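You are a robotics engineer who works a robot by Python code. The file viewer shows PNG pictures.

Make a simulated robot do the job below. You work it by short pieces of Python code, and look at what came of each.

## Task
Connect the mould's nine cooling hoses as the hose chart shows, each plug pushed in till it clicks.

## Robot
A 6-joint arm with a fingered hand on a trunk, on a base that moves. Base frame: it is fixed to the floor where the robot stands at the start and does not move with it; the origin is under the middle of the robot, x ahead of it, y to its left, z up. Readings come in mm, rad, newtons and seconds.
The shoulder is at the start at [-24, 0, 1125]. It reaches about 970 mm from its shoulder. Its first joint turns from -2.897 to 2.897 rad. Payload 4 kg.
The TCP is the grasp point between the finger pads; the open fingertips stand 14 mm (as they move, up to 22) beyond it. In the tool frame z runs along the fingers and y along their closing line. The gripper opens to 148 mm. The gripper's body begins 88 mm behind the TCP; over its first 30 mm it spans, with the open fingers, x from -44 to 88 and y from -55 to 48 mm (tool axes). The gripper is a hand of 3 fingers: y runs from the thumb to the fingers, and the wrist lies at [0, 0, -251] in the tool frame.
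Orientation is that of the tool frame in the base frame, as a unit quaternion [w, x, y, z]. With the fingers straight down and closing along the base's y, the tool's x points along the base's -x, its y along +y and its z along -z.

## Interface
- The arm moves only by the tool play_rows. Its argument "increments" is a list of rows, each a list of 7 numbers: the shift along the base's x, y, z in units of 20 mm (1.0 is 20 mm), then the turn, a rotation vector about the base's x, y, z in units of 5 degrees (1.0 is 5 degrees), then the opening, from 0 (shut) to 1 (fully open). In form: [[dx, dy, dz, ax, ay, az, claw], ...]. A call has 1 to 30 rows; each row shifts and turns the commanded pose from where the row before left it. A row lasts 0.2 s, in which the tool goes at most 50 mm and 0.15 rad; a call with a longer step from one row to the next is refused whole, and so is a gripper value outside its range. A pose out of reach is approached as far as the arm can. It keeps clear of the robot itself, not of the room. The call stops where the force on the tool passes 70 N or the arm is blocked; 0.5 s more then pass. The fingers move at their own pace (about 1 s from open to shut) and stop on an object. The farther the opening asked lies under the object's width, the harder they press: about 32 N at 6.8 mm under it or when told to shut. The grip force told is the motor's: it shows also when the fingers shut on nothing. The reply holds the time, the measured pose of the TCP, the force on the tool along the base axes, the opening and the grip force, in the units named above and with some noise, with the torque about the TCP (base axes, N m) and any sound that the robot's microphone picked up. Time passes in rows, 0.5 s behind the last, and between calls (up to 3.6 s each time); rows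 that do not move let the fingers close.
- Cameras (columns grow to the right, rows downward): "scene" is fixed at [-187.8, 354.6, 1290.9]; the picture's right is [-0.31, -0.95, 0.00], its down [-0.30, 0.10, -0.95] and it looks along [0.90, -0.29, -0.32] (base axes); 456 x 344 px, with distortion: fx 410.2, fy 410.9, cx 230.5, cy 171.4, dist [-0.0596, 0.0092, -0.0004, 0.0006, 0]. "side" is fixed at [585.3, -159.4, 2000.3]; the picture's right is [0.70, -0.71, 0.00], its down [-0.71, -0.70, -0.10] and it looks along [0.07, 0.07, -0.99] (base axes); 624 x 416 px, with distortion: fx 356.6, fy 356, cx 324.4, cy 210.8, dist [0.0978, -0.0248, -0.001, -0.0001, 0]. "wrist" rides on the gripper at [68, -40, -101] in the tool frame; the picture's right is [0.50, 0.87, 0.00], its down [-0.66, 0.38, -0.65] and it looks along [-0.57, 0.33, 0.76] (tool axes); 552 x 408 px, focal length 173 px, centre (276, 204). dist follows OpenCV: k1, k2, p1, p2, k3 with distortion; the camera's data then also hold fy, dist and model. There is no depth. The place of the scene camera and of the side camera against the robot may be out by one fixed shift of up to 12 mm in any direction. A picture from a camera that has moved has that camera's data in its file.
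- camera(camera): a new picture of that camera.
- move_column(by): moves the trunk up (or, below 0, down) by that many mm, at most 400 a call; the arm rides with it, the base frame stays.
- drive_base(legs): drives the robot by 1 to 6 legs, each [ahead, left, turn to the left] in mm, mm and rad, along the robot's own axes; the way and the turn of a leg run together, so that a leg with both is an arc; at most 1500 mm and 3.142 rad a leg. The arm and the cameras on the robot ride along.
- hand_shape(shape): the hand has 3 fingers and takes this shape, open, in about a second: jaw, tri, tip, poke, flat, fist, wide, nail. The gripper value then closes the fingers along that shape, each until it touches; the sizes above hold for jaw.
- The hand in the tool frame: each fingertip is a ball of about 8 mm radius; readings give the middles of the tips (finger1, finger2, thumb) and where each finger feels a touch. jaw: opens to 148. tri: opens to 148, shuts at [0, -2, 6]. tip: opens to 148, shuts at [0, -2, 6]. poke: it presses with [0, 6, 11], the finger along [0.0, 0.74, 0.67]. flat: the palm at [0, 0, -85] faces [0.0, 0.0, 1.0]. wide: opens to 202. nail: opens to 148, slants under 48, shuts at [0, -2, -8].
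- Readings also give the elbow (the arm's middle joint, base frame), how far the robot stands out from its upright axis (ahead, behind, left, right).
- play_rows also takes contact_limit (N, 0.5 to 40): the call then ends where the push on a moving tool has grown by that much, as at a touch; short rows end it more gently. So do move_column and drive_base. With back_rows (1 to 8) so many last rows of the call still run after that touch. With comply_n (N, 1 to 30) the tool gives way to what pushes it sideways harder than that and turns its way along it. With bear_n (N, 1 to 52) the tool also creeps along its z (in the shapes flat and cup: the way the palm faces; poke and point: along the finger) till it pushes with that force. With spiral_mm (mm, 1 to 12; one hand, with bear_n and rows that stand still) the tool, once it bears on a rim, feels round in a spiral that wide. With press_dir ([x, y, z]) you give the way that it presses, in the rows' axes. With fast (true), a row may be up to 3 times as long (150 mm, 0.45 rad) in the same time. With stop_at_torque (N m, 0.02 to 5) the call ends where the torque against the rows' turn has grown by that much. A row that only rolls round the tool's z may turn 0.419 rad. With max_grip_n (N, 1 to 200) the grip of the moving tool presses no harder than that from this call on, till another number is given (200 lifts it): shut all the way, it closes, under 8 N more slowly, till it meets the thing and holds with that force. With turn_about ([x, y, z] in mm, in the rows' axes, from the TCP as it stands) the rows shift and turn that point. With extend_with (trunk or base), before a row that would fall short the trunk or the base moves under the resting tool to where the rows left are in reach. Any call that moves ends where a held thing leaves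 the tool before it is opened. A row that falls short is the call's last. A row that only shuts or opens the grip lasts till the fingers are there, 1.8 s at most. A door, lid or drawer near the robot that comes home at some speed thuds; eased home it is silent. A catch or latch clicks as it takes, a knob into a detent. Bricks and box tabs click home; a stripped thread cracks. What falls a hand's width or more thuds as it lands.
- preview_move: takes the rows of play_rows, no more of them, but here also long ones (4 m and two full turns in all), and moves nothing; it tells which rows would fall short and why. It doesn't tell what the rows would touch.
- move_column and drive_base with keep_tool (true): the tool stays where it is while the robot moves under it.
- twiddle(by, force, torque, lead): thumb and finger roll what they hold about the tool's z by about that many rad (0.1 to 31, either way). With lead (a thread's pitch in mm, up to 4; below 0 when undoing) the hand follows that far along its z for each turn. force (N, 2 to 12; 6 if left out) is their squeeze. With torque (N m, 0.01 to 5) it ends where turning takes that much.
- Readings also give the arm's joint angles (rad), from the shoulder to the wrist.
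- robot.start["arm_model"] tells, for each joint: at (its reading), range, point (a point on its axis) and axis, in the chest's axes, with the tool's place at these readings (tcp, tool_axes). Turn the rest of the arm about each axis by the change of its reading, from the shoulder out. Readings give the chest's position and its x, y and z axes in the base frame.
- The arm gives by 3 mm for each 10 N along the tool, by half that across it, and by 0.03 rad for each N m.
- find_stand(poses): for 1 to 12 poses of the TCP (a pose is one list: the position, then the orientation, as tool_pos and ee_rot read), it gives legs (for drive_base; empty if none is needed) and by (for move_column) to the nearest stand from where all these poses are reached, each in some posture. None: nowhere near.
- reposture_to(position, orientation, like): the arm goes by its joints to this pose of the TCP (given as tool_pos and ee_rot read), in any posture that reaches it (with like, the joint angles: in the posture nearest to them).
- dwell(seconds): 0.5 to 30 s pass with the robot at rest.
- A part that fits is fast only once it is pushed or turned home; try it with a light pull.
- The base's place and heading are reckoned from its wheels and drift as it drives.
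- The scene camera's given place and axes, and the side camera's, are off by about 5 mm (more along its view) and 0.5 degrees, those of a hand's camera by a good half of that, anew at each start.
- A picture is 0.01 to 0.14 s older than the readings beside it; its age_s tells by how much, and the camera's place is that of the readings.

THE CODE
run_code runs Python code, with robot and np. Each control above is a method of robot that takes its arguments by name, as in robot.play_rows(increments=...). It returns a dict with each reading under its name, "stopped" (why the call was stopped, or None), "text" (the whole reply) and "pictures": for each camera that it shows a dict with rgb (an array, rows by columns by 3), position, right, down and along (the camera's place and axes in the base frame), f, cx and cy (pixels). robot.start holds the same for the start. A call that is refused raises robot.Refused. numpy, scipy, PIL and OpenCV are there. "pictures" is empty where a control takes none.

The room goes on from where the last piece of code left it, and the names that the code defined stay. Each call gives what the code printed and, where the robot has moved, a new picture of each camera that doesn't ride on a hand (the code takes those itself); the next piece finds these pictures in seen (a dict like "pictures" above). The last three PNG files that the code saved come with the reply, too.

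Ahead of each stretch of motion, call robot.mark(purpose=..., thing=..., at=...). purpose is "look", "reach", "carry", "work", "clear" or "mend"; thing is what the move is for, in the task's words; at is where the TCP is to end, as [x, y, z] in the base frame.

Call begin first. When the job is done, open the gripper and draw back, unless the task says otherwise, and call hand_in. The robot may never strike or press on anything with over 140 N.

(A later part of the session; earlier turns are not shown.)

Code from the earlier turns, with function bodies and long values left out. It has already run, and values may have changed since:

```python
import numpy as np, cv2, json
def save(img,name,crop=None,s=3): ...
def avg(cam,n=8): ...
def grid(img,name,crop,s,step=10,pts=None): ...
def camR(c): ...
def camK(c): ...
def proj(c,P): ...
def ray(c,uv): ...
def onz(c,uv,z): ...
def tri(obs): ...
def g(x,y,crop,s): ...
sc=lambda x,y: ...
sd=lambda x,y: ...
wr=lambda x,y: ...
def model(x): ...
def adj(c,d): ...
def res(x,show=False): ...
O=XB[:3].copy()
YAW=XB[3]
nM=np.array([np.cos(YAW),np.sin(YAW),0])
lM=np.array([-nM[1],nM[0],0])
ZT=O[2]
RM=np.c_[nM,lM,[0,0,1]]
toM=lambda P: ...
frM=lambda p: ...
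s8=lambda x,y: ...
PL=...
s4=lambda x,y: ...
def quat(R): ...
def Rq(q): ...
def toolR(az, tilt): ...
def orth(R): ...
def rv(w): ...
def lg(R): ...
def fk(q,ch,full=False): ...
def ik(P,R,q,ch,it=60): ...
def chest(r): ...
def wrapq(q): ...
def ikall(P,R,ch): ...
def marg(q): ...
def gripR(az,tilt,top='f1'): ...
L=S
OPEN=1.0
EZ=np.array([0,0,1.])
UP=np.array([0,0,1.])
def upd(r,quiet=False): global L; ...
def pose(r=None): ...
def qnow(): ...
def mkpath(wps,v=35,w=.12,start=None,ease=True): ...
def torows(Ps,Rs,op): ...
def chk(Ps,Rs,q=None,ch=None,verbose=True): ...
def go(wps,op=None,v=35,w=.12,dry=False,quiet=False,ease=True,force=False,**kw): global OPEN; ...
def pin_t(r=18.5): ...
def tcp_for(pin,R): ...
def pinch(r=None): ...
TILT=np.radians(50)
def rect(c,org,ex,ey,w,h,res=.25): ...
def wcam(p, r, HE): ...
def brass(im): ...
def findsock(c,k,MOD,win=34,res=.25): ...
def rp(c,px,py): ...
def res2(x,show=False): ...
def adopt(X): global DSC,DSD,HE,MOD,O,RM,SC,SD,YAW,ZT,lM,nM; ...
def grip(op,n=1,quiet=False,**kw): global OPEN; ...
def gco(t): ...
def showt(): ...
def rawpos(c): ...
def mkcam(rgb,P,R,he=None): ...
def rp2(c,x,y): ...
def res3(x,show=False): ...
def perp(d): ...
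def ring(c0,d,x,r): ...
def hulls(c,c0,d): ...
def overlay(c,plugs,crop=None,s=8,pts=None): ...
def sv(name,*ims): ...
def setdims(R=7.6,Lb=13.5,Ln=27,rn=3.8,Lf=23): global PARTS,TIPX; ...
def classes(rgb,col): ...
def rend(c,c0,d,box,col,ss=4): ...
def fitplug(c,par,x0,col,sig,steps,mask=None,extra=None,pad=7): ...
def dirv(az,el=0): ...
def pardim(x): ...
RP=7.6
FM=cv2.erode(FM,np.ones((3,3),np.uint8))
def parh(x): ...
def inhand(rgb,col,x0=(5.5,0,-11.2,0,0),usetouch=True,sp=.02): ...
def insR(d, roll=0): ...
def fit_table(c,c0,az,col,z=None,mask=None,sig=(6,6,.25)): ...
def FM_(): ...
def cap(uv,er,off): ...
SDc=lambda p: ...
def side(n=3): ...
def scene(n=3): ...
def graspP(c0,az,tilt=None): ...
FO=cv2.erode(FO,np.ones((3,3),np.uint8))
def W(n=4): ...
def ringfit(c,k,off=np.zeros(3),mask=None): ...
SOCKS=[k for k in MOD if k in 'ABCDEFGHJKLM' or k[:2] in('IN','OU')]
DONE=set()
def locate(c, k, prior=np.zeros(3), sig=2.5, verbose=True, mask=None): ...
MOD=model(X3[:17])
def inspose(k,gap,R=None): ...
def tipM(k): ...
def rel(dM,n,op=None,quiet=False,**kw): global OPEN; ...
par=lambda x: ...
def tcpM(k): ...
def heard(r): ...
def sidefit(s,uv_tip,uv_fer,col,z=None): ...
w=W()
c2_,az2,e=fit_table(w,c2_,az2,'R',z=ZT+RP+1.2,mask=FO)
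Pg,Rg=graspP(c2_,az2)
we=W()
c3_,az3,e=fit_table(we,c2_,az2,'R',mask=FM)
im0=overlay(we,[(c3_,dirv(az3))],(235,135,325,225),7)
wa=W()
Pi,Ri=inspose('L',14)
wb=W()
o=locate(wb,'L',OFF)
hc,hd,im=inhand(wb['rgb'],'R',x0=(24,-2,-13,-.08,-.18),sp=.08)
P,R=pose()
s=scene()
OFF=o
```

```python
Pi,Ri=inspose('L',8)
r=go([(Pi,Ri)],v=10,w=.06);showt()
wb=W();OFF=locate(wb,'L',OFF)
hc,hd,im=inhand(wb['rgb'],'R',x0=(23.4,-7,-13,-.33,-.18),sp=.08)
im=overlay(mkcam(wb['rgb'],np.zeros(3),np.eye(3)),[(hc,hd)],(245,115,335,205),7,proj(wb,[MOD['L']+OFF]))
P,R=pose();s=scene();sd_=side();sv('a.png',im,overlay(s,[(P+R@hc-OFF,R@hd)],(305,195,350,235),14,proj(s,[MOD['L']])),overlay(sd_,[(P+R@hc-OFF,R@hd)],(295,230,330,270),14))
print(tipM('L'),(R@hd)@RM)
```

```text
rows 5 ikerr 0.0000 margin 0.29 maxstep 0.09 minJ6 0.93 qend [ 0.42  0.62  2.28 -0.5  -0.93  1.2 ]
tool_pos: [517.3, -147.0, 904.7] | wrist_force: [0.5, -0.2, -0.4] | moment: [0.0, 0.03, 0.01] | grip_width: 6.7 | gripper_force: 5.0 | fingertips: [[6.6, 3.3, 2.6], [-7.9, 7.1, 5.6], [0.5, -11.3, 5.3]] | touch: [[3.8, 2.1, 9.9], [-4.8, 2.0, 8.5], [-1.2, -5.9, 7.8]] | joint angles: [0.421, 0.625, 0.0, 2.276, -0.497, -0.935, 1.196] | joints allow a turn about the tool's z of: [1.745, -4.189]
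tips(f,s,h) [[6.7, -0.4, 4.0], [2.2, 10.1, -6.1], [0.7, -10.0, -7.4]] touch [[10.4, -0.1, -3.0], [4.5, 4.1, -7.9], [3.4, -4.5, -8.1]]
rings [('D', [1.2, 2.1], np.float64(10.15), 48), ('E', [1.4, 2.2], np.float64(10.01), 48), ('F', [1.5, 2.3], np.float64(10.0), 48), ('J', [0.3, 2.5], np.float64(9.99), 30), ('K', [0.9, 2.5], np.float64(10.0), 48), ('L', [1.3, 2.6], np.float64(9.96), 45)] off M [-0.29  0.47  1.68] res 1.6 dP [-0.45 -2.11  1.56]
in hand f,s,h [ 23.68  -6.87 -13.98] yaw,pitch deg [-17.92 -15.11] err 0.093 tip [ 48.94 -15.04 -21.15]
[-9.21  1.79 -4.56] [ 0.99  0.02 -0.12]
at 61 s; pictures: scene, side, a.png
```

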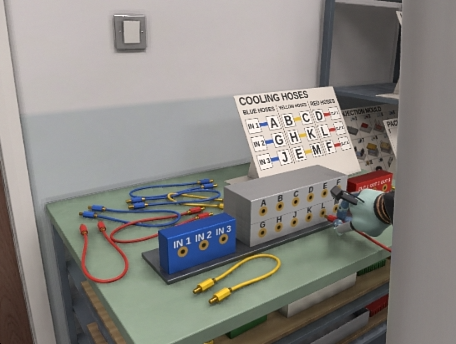

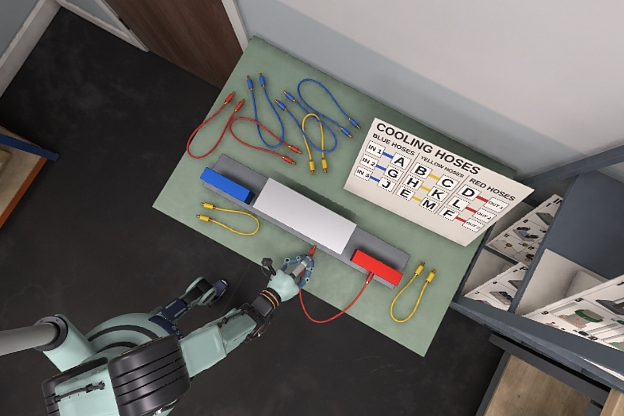

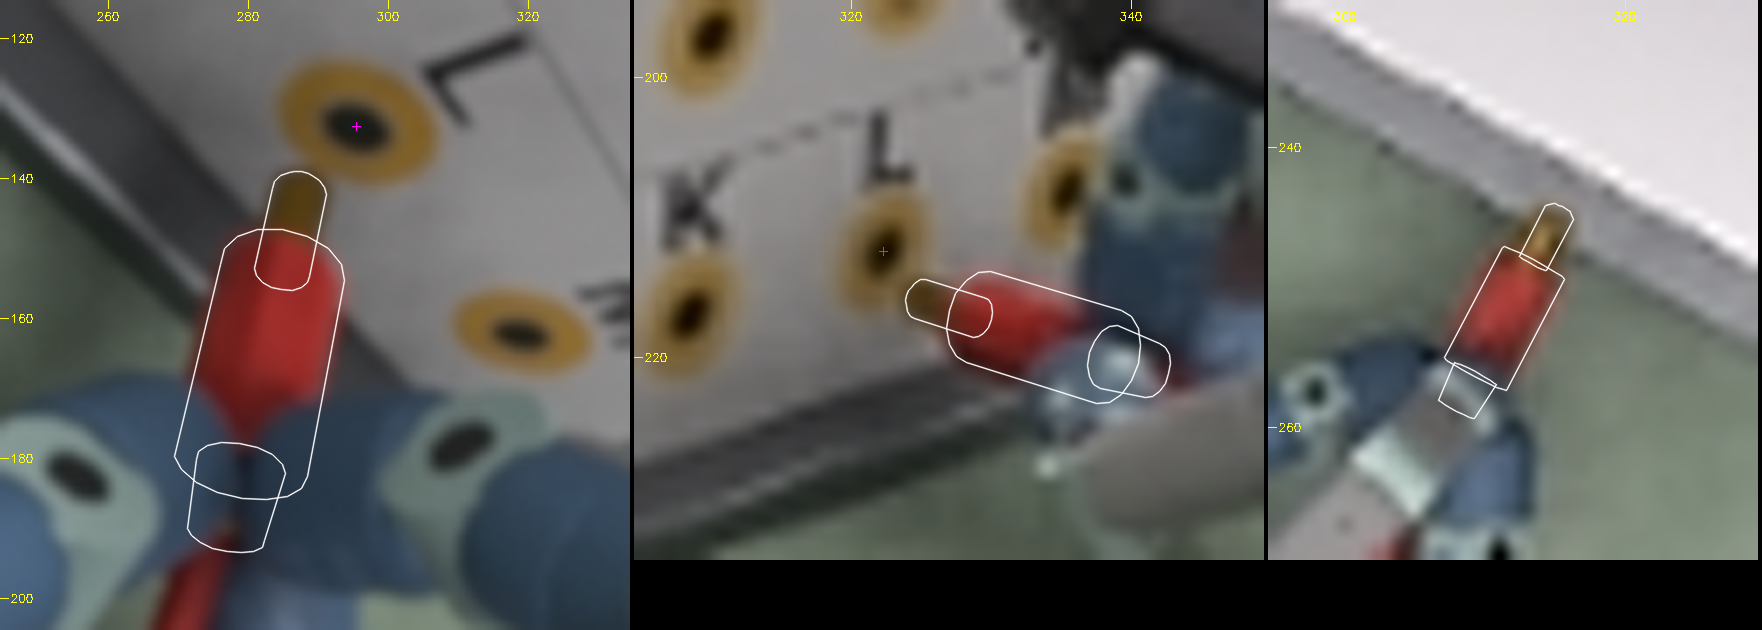

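```python
P,R=pose()
Ri=rv(-lM*np.radians(5))@R
Pi,_=inspose('L',2,Ri);Pe,_=inspose('L',-12,Ri);Pi+=1.0*UP;Pe+=1.0*UP
print((Ri@hd)@RM)
robot.mark(purpose='work',thing='red hose, plug into L',at=list(map(float,Pe)))
r=go([(Pi,Ri),(Pe,Ri)],v=4,w=.05,ease=False,contact_limit=6);showt()
print('tip',tipM('L'),'F',FM_())
wb=W();OFF=locate(wb,'L',OFF);P,R=pose();s=scene()
sv('a.png',overlay(wb,[(P+R@hc,R@hd)],(245,115,335,205),7,proj(wb,[MOD['L']+OFF])),overlay(s,[],(305,195,350,235),14,proj(s,[MOD['L']])))
```

```text
[ 1.    0.02 -0.03]
rows 6 ikerr 0.0001 margin 0.29 maxstep 0.07 minJ6 0.94 qend [ 0.4   0.68  2.24 -0.47 -1.04  1.2 ]
tool_pos: [533.5, -144.5, 905.4] | wrist_force: [-2.3, -0.8, -0.3] | moment: [0.03, -0.01, -0.01] | grip_width: 6.8 | gripper_force: 4.7 | fingertips: [[6.6, 3.3, 2.6], [-7.9, 7.1, 5.6], [0.5, -11.3, 5.3]] | touch: [[3.7, 2.3, 10.3], [-5.1, 1.5, 8.2], [-1.8, -5.5, 7.8]] | joint angles: [0.41, 0.679, 0.0, 2.244, -0.482, -1.037, 1.199] | joints allow a turn about the tool's z of: [1.745, -4.189] | stopped in row 6: the force on the tool changed by as much as was asked; the commanded pose now lies on the row's line, as far along as the tool got
STOPPED stopped in row 6: the force on the tool changed by as much as was asked; the commanded pose now lies on the row's line, as far along as the tool got
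tips(f,s,h) [[6.7, -0.4, 4.0], [2.2, 10.1, -6.1], [0.7, -10.0, -7.4]] touch [[10.7, 0.1, -3.3], [3.9, 3.8, -8.1], [3.2, -3.9, -8.3]]
tip [7.98 0.08 0.69] F [-2.43 -0.13 -0.3 ]
rings [('D', [0.8, 1.0], np.float64(10.29), 48), ('E', [0.6, 1.0], np.float64(10.11), 48), ('F', [0.5, 1.0], np.float64(10.12), 27), ('J', [0.9, 0.5], np.float64(10.27), 42), ('K', [0.6, 0.5], np.float64(10.14), 48), ('L', [0.4, 0.6], np.float64(10.15), 31)] off M [-0.77  0.77  1.05] res 1.2 dP [-1.1  -0.79  1.16]
at 63 s; pictures: scene, side, a.png
```

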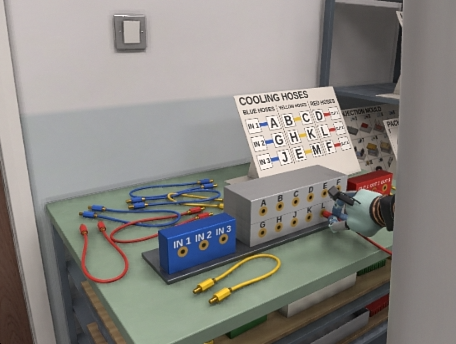

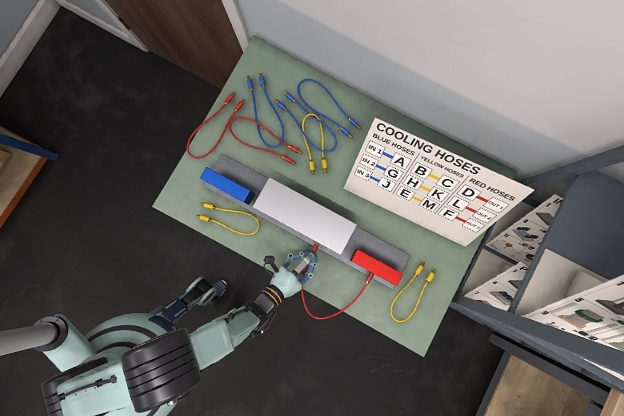

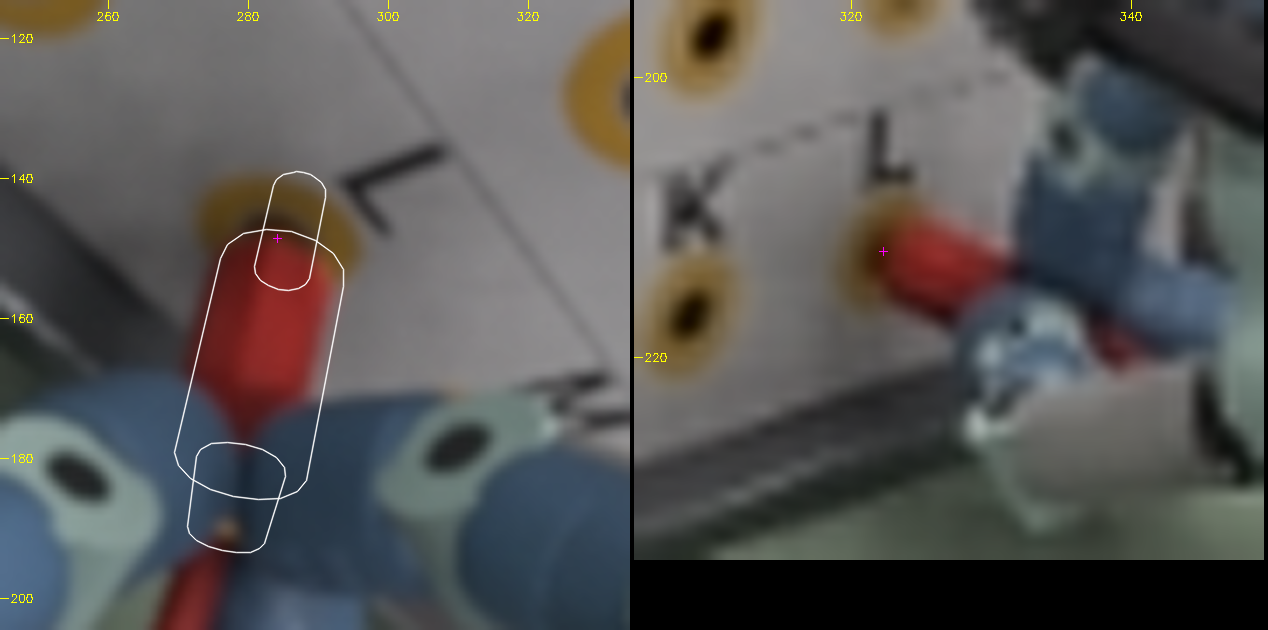

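```python
def pushhome(k,first=(12,0,1),step=5,fmax=34,nmax=6,v=3.):
    d=np.array(first,float)
    for i in range(nmax):
        r=rel(d,max(2,int(np.ceil(np.linalg.norm(d)/v))),quiet=True);F=FM_()
        print(i,'tcp',tcpM(k).round(1),'F',F.round(1),'grip',r['gripper_force'],r['grip_width'],heard(r),r['stopped'] or '')
        if heard(r):return True
        if r['stopped']:return False
        d=np.array([step if F[0]>-fmax+8 else (0 if F[0]<-fmax else 2),np.clip(.45*F[1],-3,3),np.clip(.45*F[2],-3,4)])
    return False
ok=pushhome('L');showt()
wb=W();s=scene()
sv('a.png',overlay(wb,[],(245,115,335,205),7,proj(wb,[MOD['L']+OFF])),overlay(s,[],(305,195,350,235),14,proj(s,[MOD['L']])))
```

```text
0 tcp [-39.2   0.5  10.2] F [-9.4  1.6  1.1] grip 5.1 7.2 ['heard: snap'] 
tips(f,s,h) [[6.7, -0.4, 4.0], [3.6, 10.8, -6.0], [0.2, -8.2, -7.2]] touch [None, [1.2, 5.5, -6.8], [4.5, -4.8, -9.2]]
at 64 s; pictures: scene, side, a.png
```

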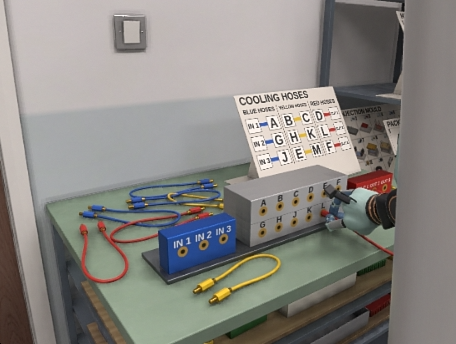

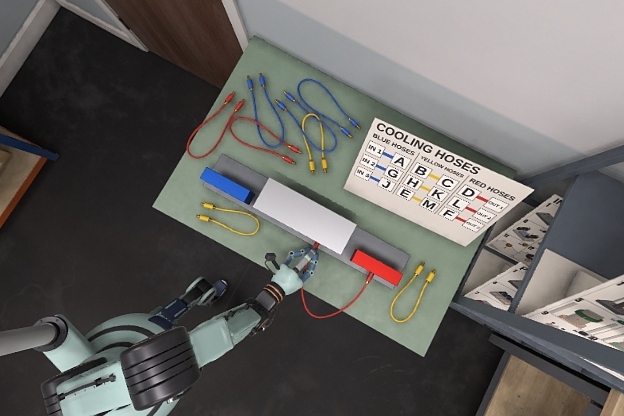

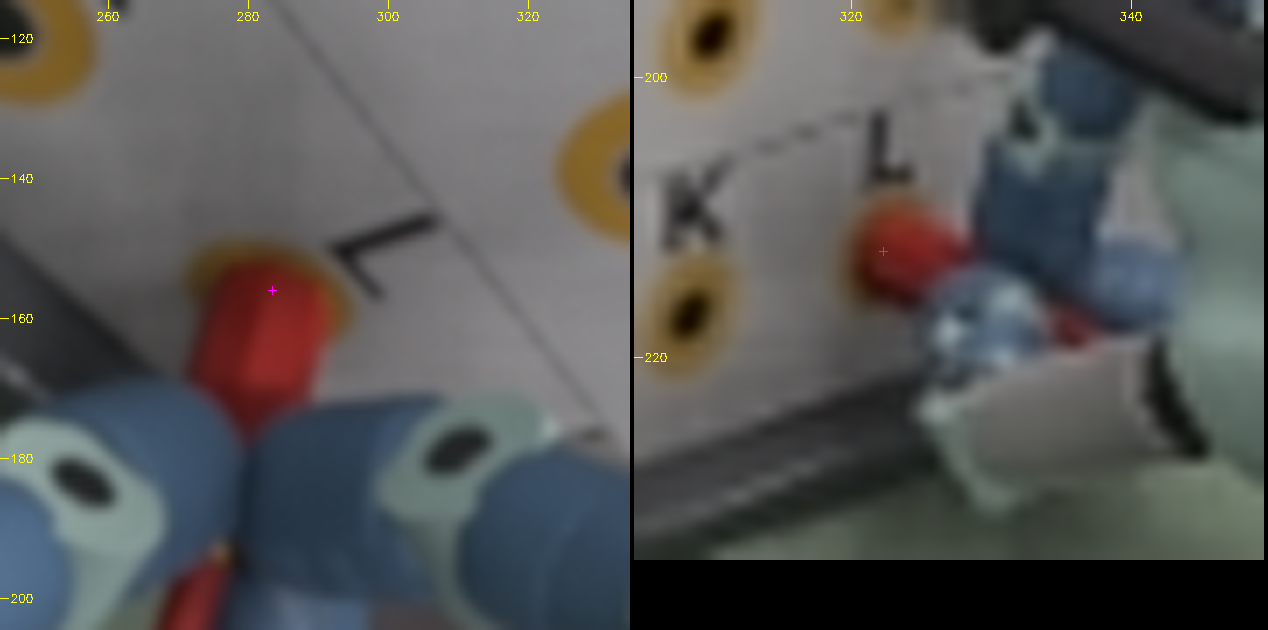

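```python
DONE.add('L')
def pull_release(k,what,back=11):
    robot.mark(purpose='work',thing=what+', light pull on plug in '+k,at=list(map(float,pose()[0]-4*nM)))
    F=FM_();r=rel([-(back if back else 0),0,0],3,quiet=True);print('pull',tcpM(k).round(1),FM_().round(1),heard(r))
    robot.mark(purpose='clear',thing=what+', plug in '+k,at=list(map(float,pose()[0]-15*nM+30*UP)))
    r=grip(22/148,1,quiet=True);w=W(2)
    return overlay(w,[],(245,125,335,215),5)
im0=pull_release('L','red hose',10)
FC=6.5;HC=-10.6
s=side();c1,az=sidefit(s,*PL['Yb1'],'Y')
def prepose(c0,az,back=42,up=6):
    Pg,Rg=graspP(c0,az);return Pg-back*Rg[:,2]+up*UP,Rg
Pp,Rg=prepose(c1,az);P,R=pose()
Rm=gripR(YAW+np.radians(55),np.radians(45))
wps=[(P-8*nM+45*UP,R),(frM([-70,110,110]),Rm),(Pp+30*UP,Rg),(Pp,Rg)]
_=go(wps,dry=True)
sv('a.png',im0)
```

```text
pull [-43.   -1.   11.7] [3.  1.4 0.4] []
side fit M [-63.56 290.81   7.6 ] dir 103.1 err 0.06
rows 22 ikerr 0.0000 margin 0.28 maxstep 0.18 minJ6 0.89 qend [ 0.01  0.77  1.6  -2.37 -1.28  1.62]
at 66 s; pictures: scene, side, a.png
```

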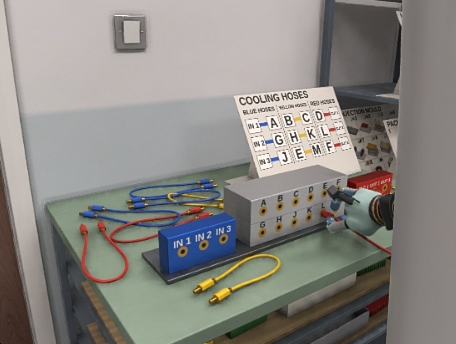

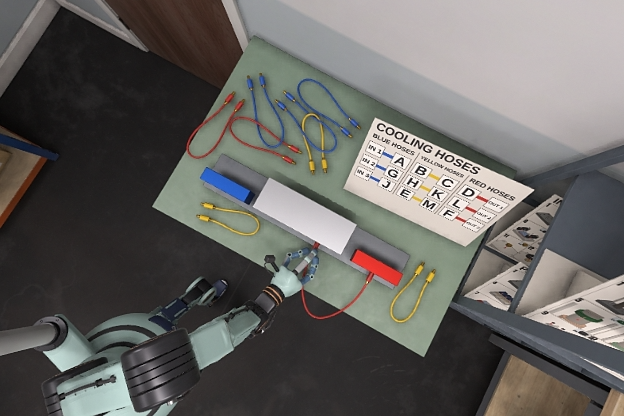

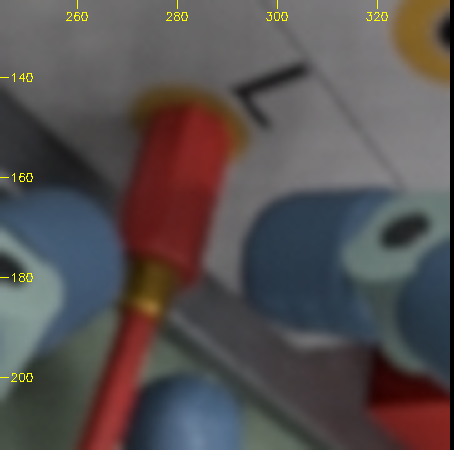

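```python
def hand_spheres(r=21):
    s=[]
    for a in(30,150,270):
        e=np.array([np.cos(np.radians(a)),np.sin(np.radians(a)),0])
        pts=[(r,6,8.),(r+16,-8,10),(max(50,r+20),-40,11),(34,-85,13)]
        for (r0,z0,q0),(r1,z1,q1) in zip(pts[:-1],pts[1:]):
            for t in np.linspace(0,1,4)[:-1]:s.append(np.r_[e*(r0+t*(r1-r0))+EZ*(z0+t*(z1-z0)),q0+t*(q1-q0)])
        s.append(np.r_[e*30+EZ*-104,21])
    for z,q in((-120,40),(-150,38),(-180,40),(-215,48),(-251,58)):s.append([0,0,z,q])
    s+=[[74,-43,-110,19],[55,-32,-122,12]]
    return np.array(s,float)
BOX={'mould':([0,-145,0],[98,145,112.5]),'blue':([0,181,0],[38,332,82.5]),'red':([-2,-332,0],[38,-181,82.5]),'plate':([-16,-342,0],[105,342,7.5]),'table':([-150,-512,-860],[500,446,0]),
 'wall':([515,-2000,-860],[600,2000,1500]),'shelf':([120,-1200,-860],[520,-530,1200])}
CHP=np.array([[191,-52,0],[210,-478,0],[343,-46,268]],float)
def clear(P,R,q=None,ch=None,r=21,skip=(),plugs=True):
    s=hand_spheres(r);C_=(P+s[:,:3]@R.T-O)@RM;rad=s[:,3];idx=list(range(len(s)))
    if q is not None:
        _,_,ax,pt=fk(q,ch or chest(L),True);Wr=P-251*R[:,2]
        ex=np.array([Wr+(pt[2]-Wr)*t for t in np.linspace(.15,1,7)]+[pt[1]+(pt[2]-pt[1])*t for t in(.3,.6)])
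        C_=np.vstack([C_,(ex-O)@RM]);rad=np.r_[rad,np.full(len(ex),62)]
    out={}
    for k,(lo,hi) in BOX.items():
        if k in skip:continue
        d=np.linalg.norm(np.maximum(np.maximum(lo-C_,C_-hi),0),axis=1)-rad
        if k=='table':d[[0,10,20]]+=9
        out[k]=(d.min(),int(d.argmin()))
    u=CHP[1]-CHP[0];v=CHP[2]-CHP[0];ab=np.clip(np.linalg.lstsq(np.c_[u,v],(C_-CHP[0]).T,rcond=None)[0],0,1).T
    d=np.linalg.norm(C_-CHP[0]-ab@np.array([u,v]),axis=1)-rad;out['chart']=(d.min(),int(d.argmin()))
    if plugs:
      for k in DONE:
        if k in skip:continue
        m=toM(MOD[k]);t=np.clip(C_[:,0],-36,0);d=np.linalg.norm(C_-np.c_[t,np.full(len(t),m[1]),np.full(len(t),m[2])],axis=1)-rad-7.7;out['plug'+k]=(d.min(),int(d.argmin()))
    return out
def pathclear(Ps,Rs,qs,ch=None,thr=25,**kw):
    best={}
    for i,(p,r_,q) in enumerate(zip(Ps,Rs,qs)):
        for k,(d,j) in clear(p,r_,q,ch,**kw).items():
            if d<best.get(k,(1e9,))[0]:best[k]=(round(float(d),1),'sph%d'%j,'row%d'%i)
    print('clear',{k:v for k,v in best.items() if v[0]<thr});return best
def plan(wps,**kw):
    ck={k:kw.pop(k) for k in('r','skip','thr') if k in kw}
    Ps,Rs,qs=go(wps,dry=True,**kw);return pathclear(Ps,Rs,qs,**ck)
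for k in('Yb1','Yb2'):
    c1,az=sidefit(s,*PL[k],'Y');Pg,Rg=graspP(c1,az);Pp,_=prepose(c1,az)
    wps=[(P-8*nM+50*UP,R),(frM([-90,110,125]),Rm),(Pp+30*UP,Rg),(Pp,Rg)]
    plan(wps+[(Pg,Rg)])
```

```text
side fit M [-63.56 290.81   7.6 ] dir 103.1 err 0.06
rows 23 ikerr 0.0000 margin 0.29 maxstep 0.19 minJ6 0.90 qend [-0.04  0.81  1.64 -2.32 -1.19  1.58]
clear {'mould': (-2.1, 'sph32', 'row23'), 'blue': (-8.7, 'sph16', 'row21'), 'plate': (-1.9, 'sph14', 'row23'), 'table': (-1.4, 'sph11', 'row23'), 'plugL': (1.0, 'sph20', 'row0')}
side fit M [-103.25  282.92    7.6 ] dir 102.5 err 0.06
rows 23 ikerr 0.0000 margin 0.29 maxstep 0.19 minJ6 0.89 qend [-0.01  0.75  1.8  -2.3  -1.14  1.49]
clear {'mould': (21.6, 'sph0', 'row0'), 'table': (-1.4, 'sph11', 'row23'), 'plugL': (1.0, 'sph20', 'row0')}
at 66 s; pictures: none, as the robot has not moved
```

```python
def look_plug(c0,az,col,z=None):
    w=W();c,a,e=fit_table(w,c0,az,col,z=z,mask=FO)
    print('wrist fit M',toM(c),'dir %.1f'%np.degrees(wrapq(a-YAW)),'moved',((c-c0)@RM).round(1),'err %.3f'%e,'dP',w['dP']@RM)
    return c,a,overlay(w,[(c,dirv(a))],s=6),w
robot.mark(purpose='reach',thing='yellow hose, first plug',at=list(map(float,Pg)))
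r=go(wps,op=26/148,quiet=True)
c1,az,im,w=look_plug(c1,az,'Y');sv('a.png',im)
```

```text
wrist fit M [-103.07  279.83    7.6 ] dir 101.3 moved [ 0.2 -3.1  0. ] err 0.015 dP [ 0.28 -0.28  2.53]
at 71 s; pictures: scene, side, a.png
```

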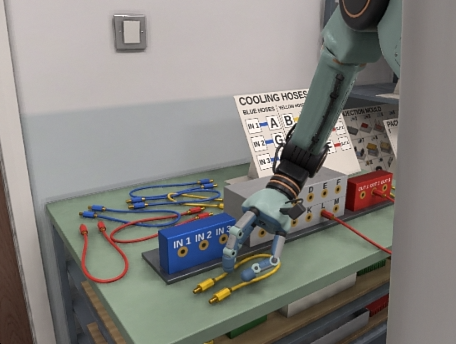

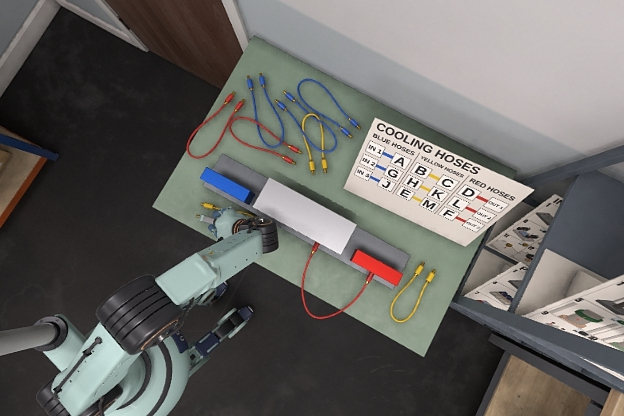

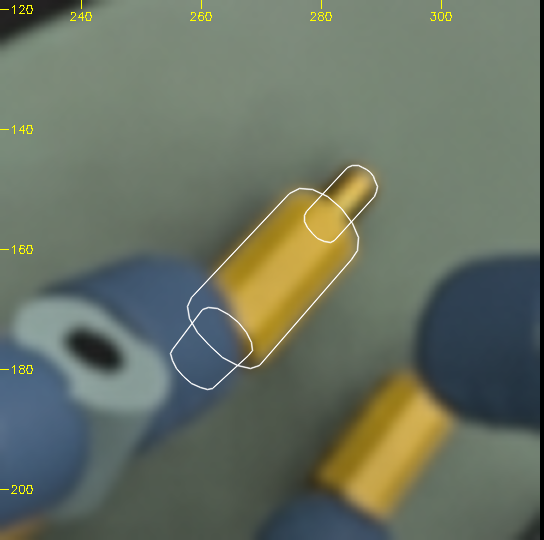

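```python
def pick(c0,az,col,ask=13,F=4.5,press=1.5,op=26,x0=(6.5,0,-9.5,0,0)):
    global hc,hd,WA
    Pg,Rg=graspP(c0,az)
    r=go([(Pg-5*Rg[:,2]+9*UP,Rg)],op=op/148,v=14,quiet=True)
    r=go([(Pg+2*UP,Rg),(Pg-8*UP,Rg)],v=4,ease=False,contact_limit=5,quiet=True)
    print('down: TCP-Pg',((pose()[0]-Pg)@RM).round(1),'F',FM_().round(1));showt()
    global OPEN;OPEN=ask/148
    rows=[[0,0,-press/20,0,0,0,OPEN]]+[[0,0,0,0,0,0,OPEN]]*5
    r=upd(robot.play_rows(increments=rows,max_grip_n=F),True);print('grip',r['gripper_force'],r['grip_width'],FM_().round(1),r['stopped']);showt()
    WA=W();hc,hd,im=inhand(WA['rgb'],col,x0=x0,sp=.03);return im
im=pick(c1,az,'Y');sv('a.png',im)
```

```text
STOPPED stopped in row 6: the force on the tool changed by as much as was asked; the commanded pose now lies on the row's line, as far along as the tool got
down: TCP-Pg [-0.2  1.1  1.9] F [-0.6  0.8  2. ]
tips(f,s,h) [[17.7, 0.1, 11.9], [-2.0, 18.1, -10.9], [-2.6, -17.2, -10.4]] touch [None, None, [2.1, -15.8, -20.6]]
grip 3.3 16.0 [ 0.1 -0.3 -0.1] None
tips(f,s,h) [[11.4, -0.4, 6.6], [0.3, 15.1, -9.0], [-0.4, -13.0, -9.7]] touch [None, [-1.4, 8.9, -12.0], [-0.3, -6.9, -9.7]]
in hand f,s,h [ 4.04 -2.03 -8.46] yaw,pitch deg [ 2.39 -3.33] err 0.046 tip [ 31.47  -0.88 -10.06]
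at 75 s; pictures: scene, side, a.png
```

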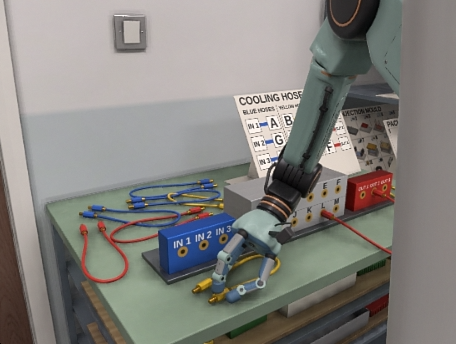

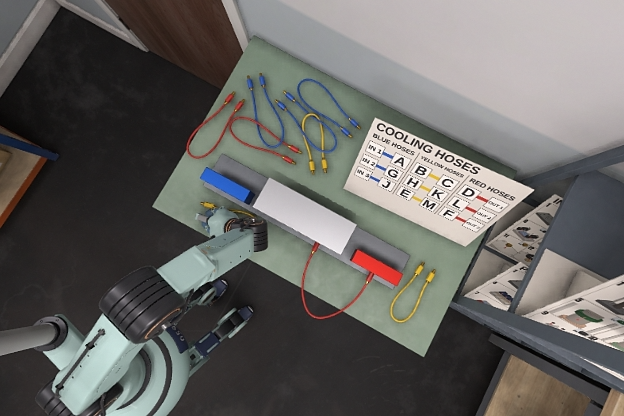

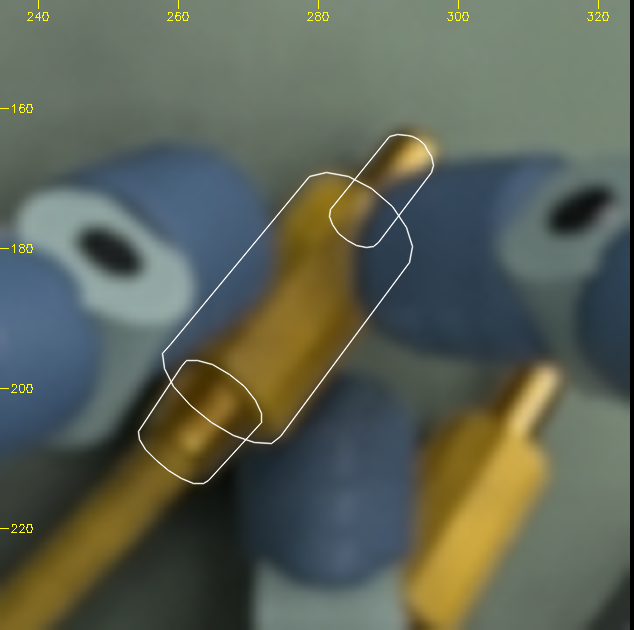

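```python
FM=FO.copy()
for poly in([(15,205),(80,175),(170,145),(235,158),(268,200),(277,260),(255,305),(195,345),(150,400),(110,440),(0,460),(0,210)],[(352,260),(368,205),(410,178),(470,160),(560,152),(630,155),(630,395),(530,360),(420,345),(368,315)]):
    m=np.zeros((408,552),np.uint8);cv2.fillPoly(m,[np.int32(np.round(np.array(poly)/7+[234.5,144.5]))],1);FM[cv2.dilate(m,np.ones((3,3),np.uint8))>0]=0
FM[197:230,284:296]=0
def inhand(rgb,col,x0=(6.5,0,-10,0,0),sp=.03,sh=1.5,mask=None,quiet=False):
    c=mkcam(rgb,np.zeros(3),np.eye(3));T_=L.get('touch') or [None]*3
    t=[gco(t) if isinstance(t,(list,tuple,np.ndarray)) else None for t in T_]
    def ex(x):
        o=[0.]
        if t[1] is not None and t[2] is not None:
            m=(t[1]+t[2])/2;o.append((x[1]+(m[0]-x[0])*x[3]-m[1])/.4)
        if t[0] is not None:o.append((x[2]+(t[0][0]-x[0])*x[4]+RP-t[0][2])/.6)
        return np.array(o)
    x,e=fitplug(c,parh,x0,col,[4,2,sh,.12,sp],[.3,.3,.3,.015,.015],FM if mask is None else FM*mask,ex)
    global XH;XH=x
    c0,d=parh(x)
    if not quiet:print('in hand f,s,h',x[:3],'yaw,pitch deg',np.degrees(x[3:]),'err %.3f'%e,'tip',gco(c0+TIPX*d))
    return c0,d,overlay(c,[(c0,d)],(240,135,330,225),6)
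hc,hd,im=inhand(WA['rgb'],'Y',x0=(5,0,-10.8,0,0),sp=.02,sh=.7)
def held(cM,deg,tilt=None):
    R=gripR(YAW+np.radians(deg),TILT if tilt is None else np.radians(tilt));return frM(cM)-R@hc,R
OFF=RM@np.array([-.8,.8,1.2])
Pi,Ri=inspose('H',13)
wps=[held([-100,272,32],93),held([-82,200,48],48),held([-62,105,42],8),(Pi-5*nM,Ri),(Pi,Ri)]
plan(wps,r=15,v=25,w=.1)
robot.mark(purpose='carry',thing='yellow hose, first plug to H',at=list(map(float,Pi)))
r=go(wps,v=25,w=.1,quiet=True);showt();print(r['gripper_force'],r['grip_width'])
def sockmask(c,k):
    m=np.ones((408,552),np.float32)
    for j in SOCKS:
        if j in DONE or ((MOD[j]-c['position'])@c['along'])<30:continue
        a=np.arange(20)*np.pi/10;uv=proj(c,MOD[j]+OFF+11.8*(np.outer(np.cos(a),lM)+np.outer(np.sin(a),UP)))
        if np.abs(uv).max()<2000:cv2.fillPoly(m,[np.int32(np.round(uv))],0)
    return m
def aim(k,col,sp=.05):
    global OFF,hc,hd,WB
    WB=W();OFF=locate(WB,k,OFF);hc,hd,_=inhand(WB['rgb'],col,x0=XH,sp=sp,mask=sockmask(WB,k));P,R=pose()
    print('tip',tipM(k),'axis',(R@hd)@RM)
    return overlay(WB,[(P+R@hc,R@hd)],(240,130,330,220),7,proj(WB,[MOD[k]+OFF]))
im2=aim('H','Y');sv('a.png',im,im2)
```

```text
in hand f,s,h [  5.27   0.05 -11.02] yaw,pitch deg [-0.45  1.3 ] err 0.018 tip [ 32.76  -0.17 -10.4 ]
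rows 20 ikerr 0.0000 margin 0.14 maxstep 0.12 minJ6 0.72 qend [ 0.18  0.49  2.35 -0.55 -0.72  1.19]
clear {'mould': (21.9, 'sph3', 'row20'), 'table': (1.2, 'sph21', 'row0')}
tips(f,s,h) [[11.4, -0.4, 6.6], [-1.0, 15.6, -10.1], [-0.4, -13.0, -9.7]] touch [None, [-0.0, 8.5, -11.4], [-0.9, -6.3, -10.8]]
3.0 16.0
rings [('A', [0.3, 0.9], np.float64(10.16), 48), ('B', [0.5, 1.1], np.float64(10.0), 48), ('G', [-0.0, 1.1], np.float64(10.02), 48), ('H', [0.3, 1.4], np.float64(10.01), 30)] off M [-0.33 -0.04  0.86] res 1.0 dP [-0.97 -1.14  1.96]
in hand f,s,h [  7.87   1.17 -11.64] yaw,pitch deg [4.31 6.06] err 0.034 tip [35.14  3.23 -8.74]
tip [-11.43  -3.58   0.94] axis [ 0.99 -0.08  0.09]
at 80 s; pictures: scene, side, a.png
```

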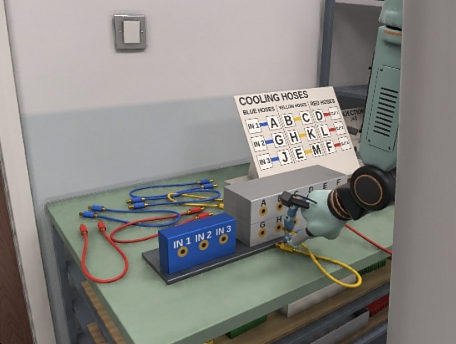

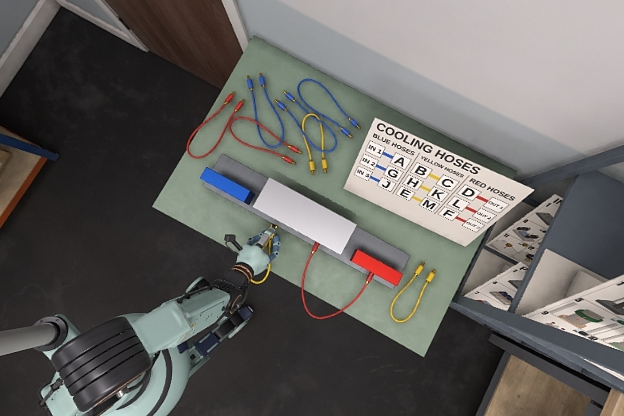

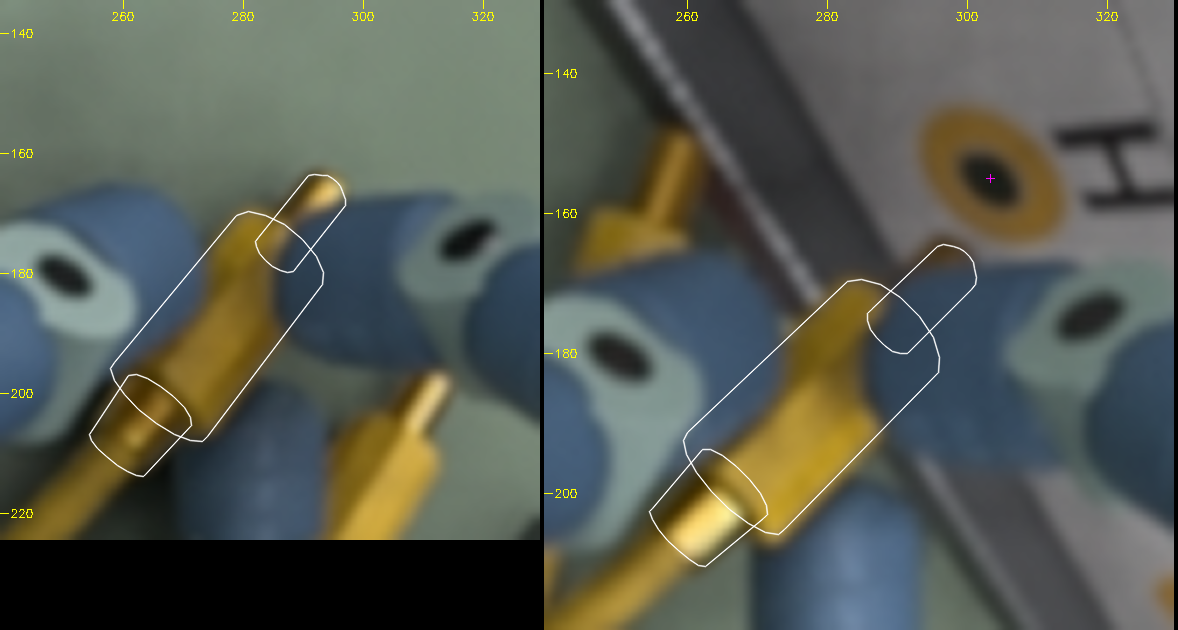

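```python
s=scene();sd_=side()
sv('a.png',grid(WB['rgb'],None,(120,60,400,360),3,20),grid(s['rgb'],None,(260,200,380,300),7))
print(toM(onz(WB,(260.5,148),ZT+RP)),toM(onz(WB,(252.5,163),ZT+RP)))
```

```text
[-16.19  90.38   7.6 ] [-31.49  86.36   7.6 ]
at 80 s; pictures: a.png
```

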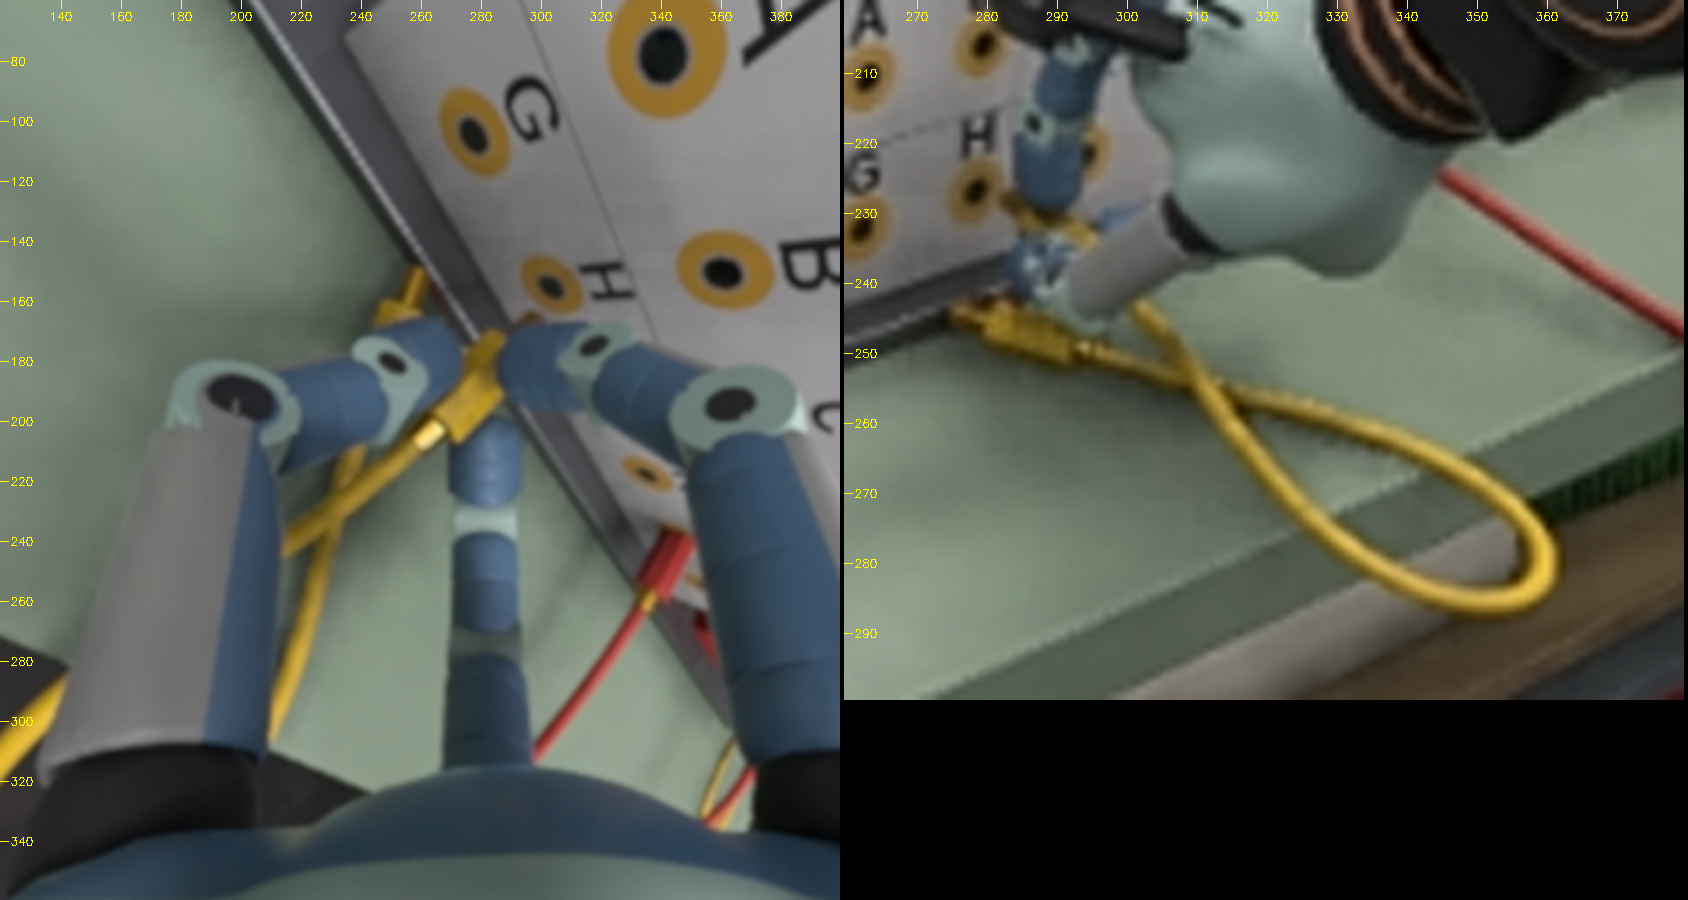

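```python
Pi,Ri=inspose('H',12,gripR(YAW+np.radians(1),np.radians(48)))
wps=[held([-58,40,46],-6),held([-58,-22,50],-12),held([-54,35,40],-2),(Pi-3*nM,Ri),(Pi,Ri)]
plan(wps,r=15,v=25,w=.1)
r=go(wps,v=25,w=.1,quiet=True);showt();print(r['gripper_force'],r['grip_width'])
im2=aim('H','Y');sv('a.png',im2,grid(WB['rgb'],None,(160,80,400,320),3,20))
```

```text
rows 10 ikerr 0.0000 margin 0.17 maxstep 0.07 minJ6 0.70 qend [ 0.18  0.49  2.34 -0.59 -0.7   1.2 ]
clear {'mould': (22.3, 'sph3', 'row0')}
tips(f,s,h) [[11.4, -0.4, 6.6], [-1.0, 15.6, -10.1], [-0.4, -13.0, -9.7]] touch [None, [-0.1, 8.8, -11.1], [-0.7, -6.6, -10.3]]
2.7 16.0
rings [('A', [-1.5, 2.0], np.float64(10.19), 48), ('B', [-1.4, 2.1], np.float64(10.02), 42), ('G', [-1.7, 2.0], np.float64(10.06), 48), ('H', [-1.4, 2.2], np.float64(9.9), 25)] off M [-0.12 -1.53  1.97] res 0.8 dP [-0.06 -0.22  0.83]
in hand f,s,h [  6.72   0.65 -11.29] yaw,pitch deg [ 1.12 10.99] err 0.025 tip [33.71  1.18 -6.05]
tip [-14.79   3.3    2.1 ] axis [ 0.99 -0.    0.15]
at 82 s; pictures: scene, side, a.png
```

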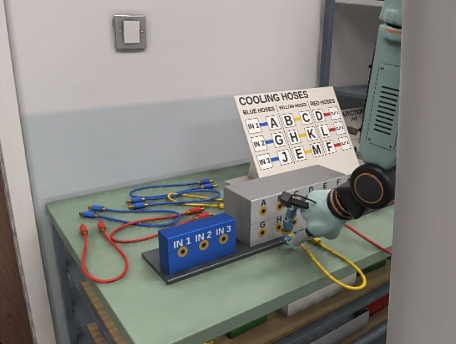

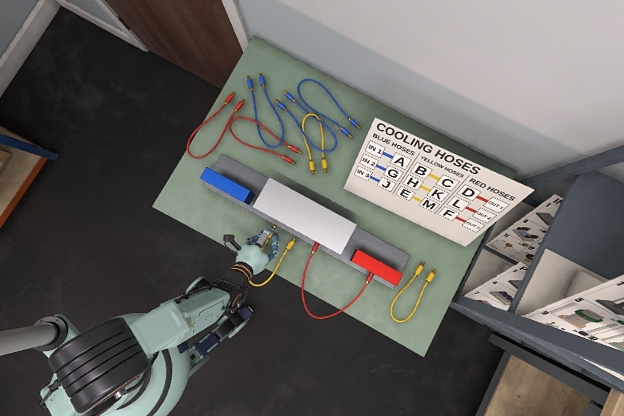

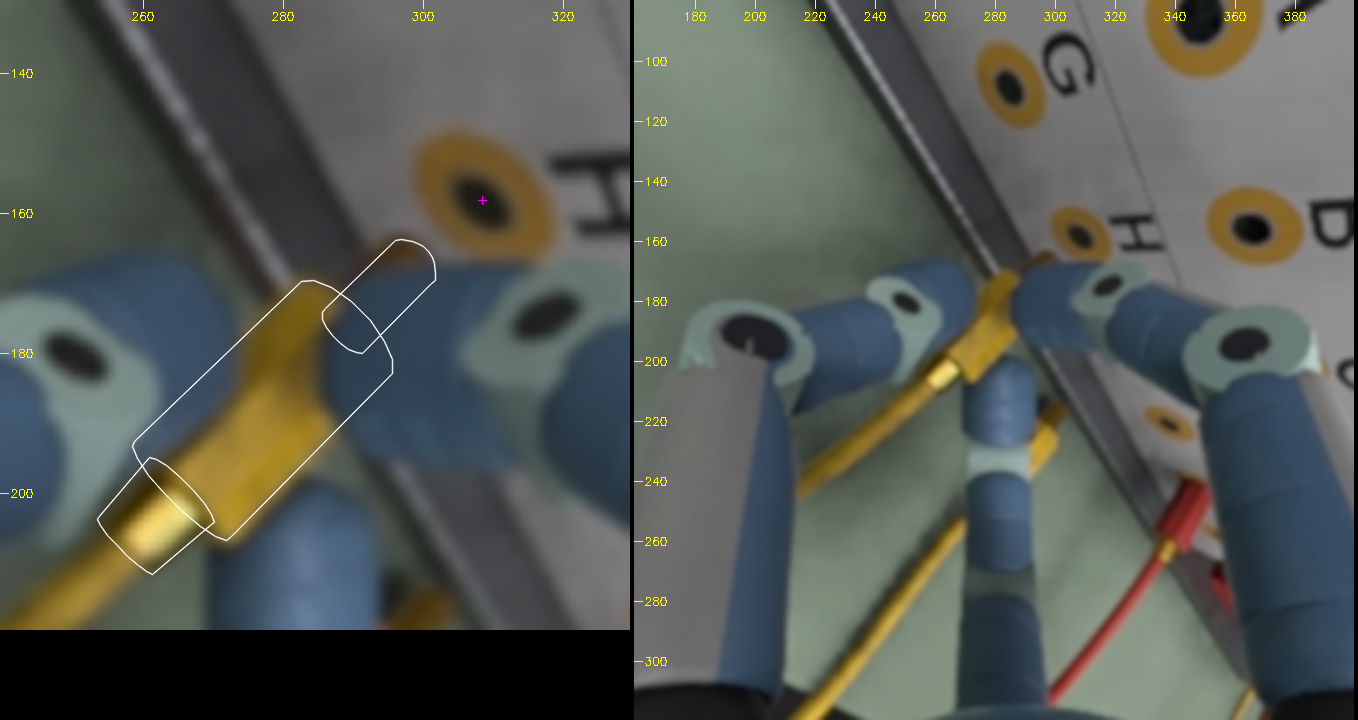

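```python
r=grip(9/148,3,quiet=True,max_grip_n=6.5);showt();print(r['gripper_force'],r['grip_width'])
im2=aim('H','Y',sp=.1);P,R=pose();s=scene();sd_=side()
def zoom(c,P,half=16,s=14,plugs=(),pts=None):
    u,v=proj(c,P)[0];return overlay(c,plugs,(int(u)-half,int(v)-half,int(u)+half,int(v)+half),s,pts)
sv('a.png',im2,zoom(s,MOD['H'],plugs=[(P+R@hc-OFF,R@hd)],pts=proj(s,[MOD['H']])),zoom(sd_,MOD['H']-25*nM,plugs=[(P+R@hc-OFF,R@hd)]))
```

```text
tips(f,s,h) [[11.4, -0.4, 6.6], [-1.0, 15.6, -10.1], [-0.4, -13.0, -9.7]] touch [None, [-0.5, 9.2, -10.6], [-1.0, -5.9, -10.3]]
3.2 16.0
rings [('A', [-1.6, 1.8], np.float64(10.21), 48), ('B', [-1.6, 1.9], np.float64(10.05), 44), ('G', [-1.8, 1.7], np.float64(10.07), 48), ('H', [-1.7, 1.9], np.float64(10.0), 25)] off M [-0.12 -1.69  1.92] res 0.7 dP [-0.29  0.06  1.23]
in hand f,s,h [  7.5    1.31 -12.17] yaw,pitch deg [ 0.84 11.57] err 0.025 tip [34.44  1.71 -6.65]
tip [-13.8    2.44   1.21] axis [0.99 0.   0.16]
at 83 s; pictures: scene, side, a.png
```

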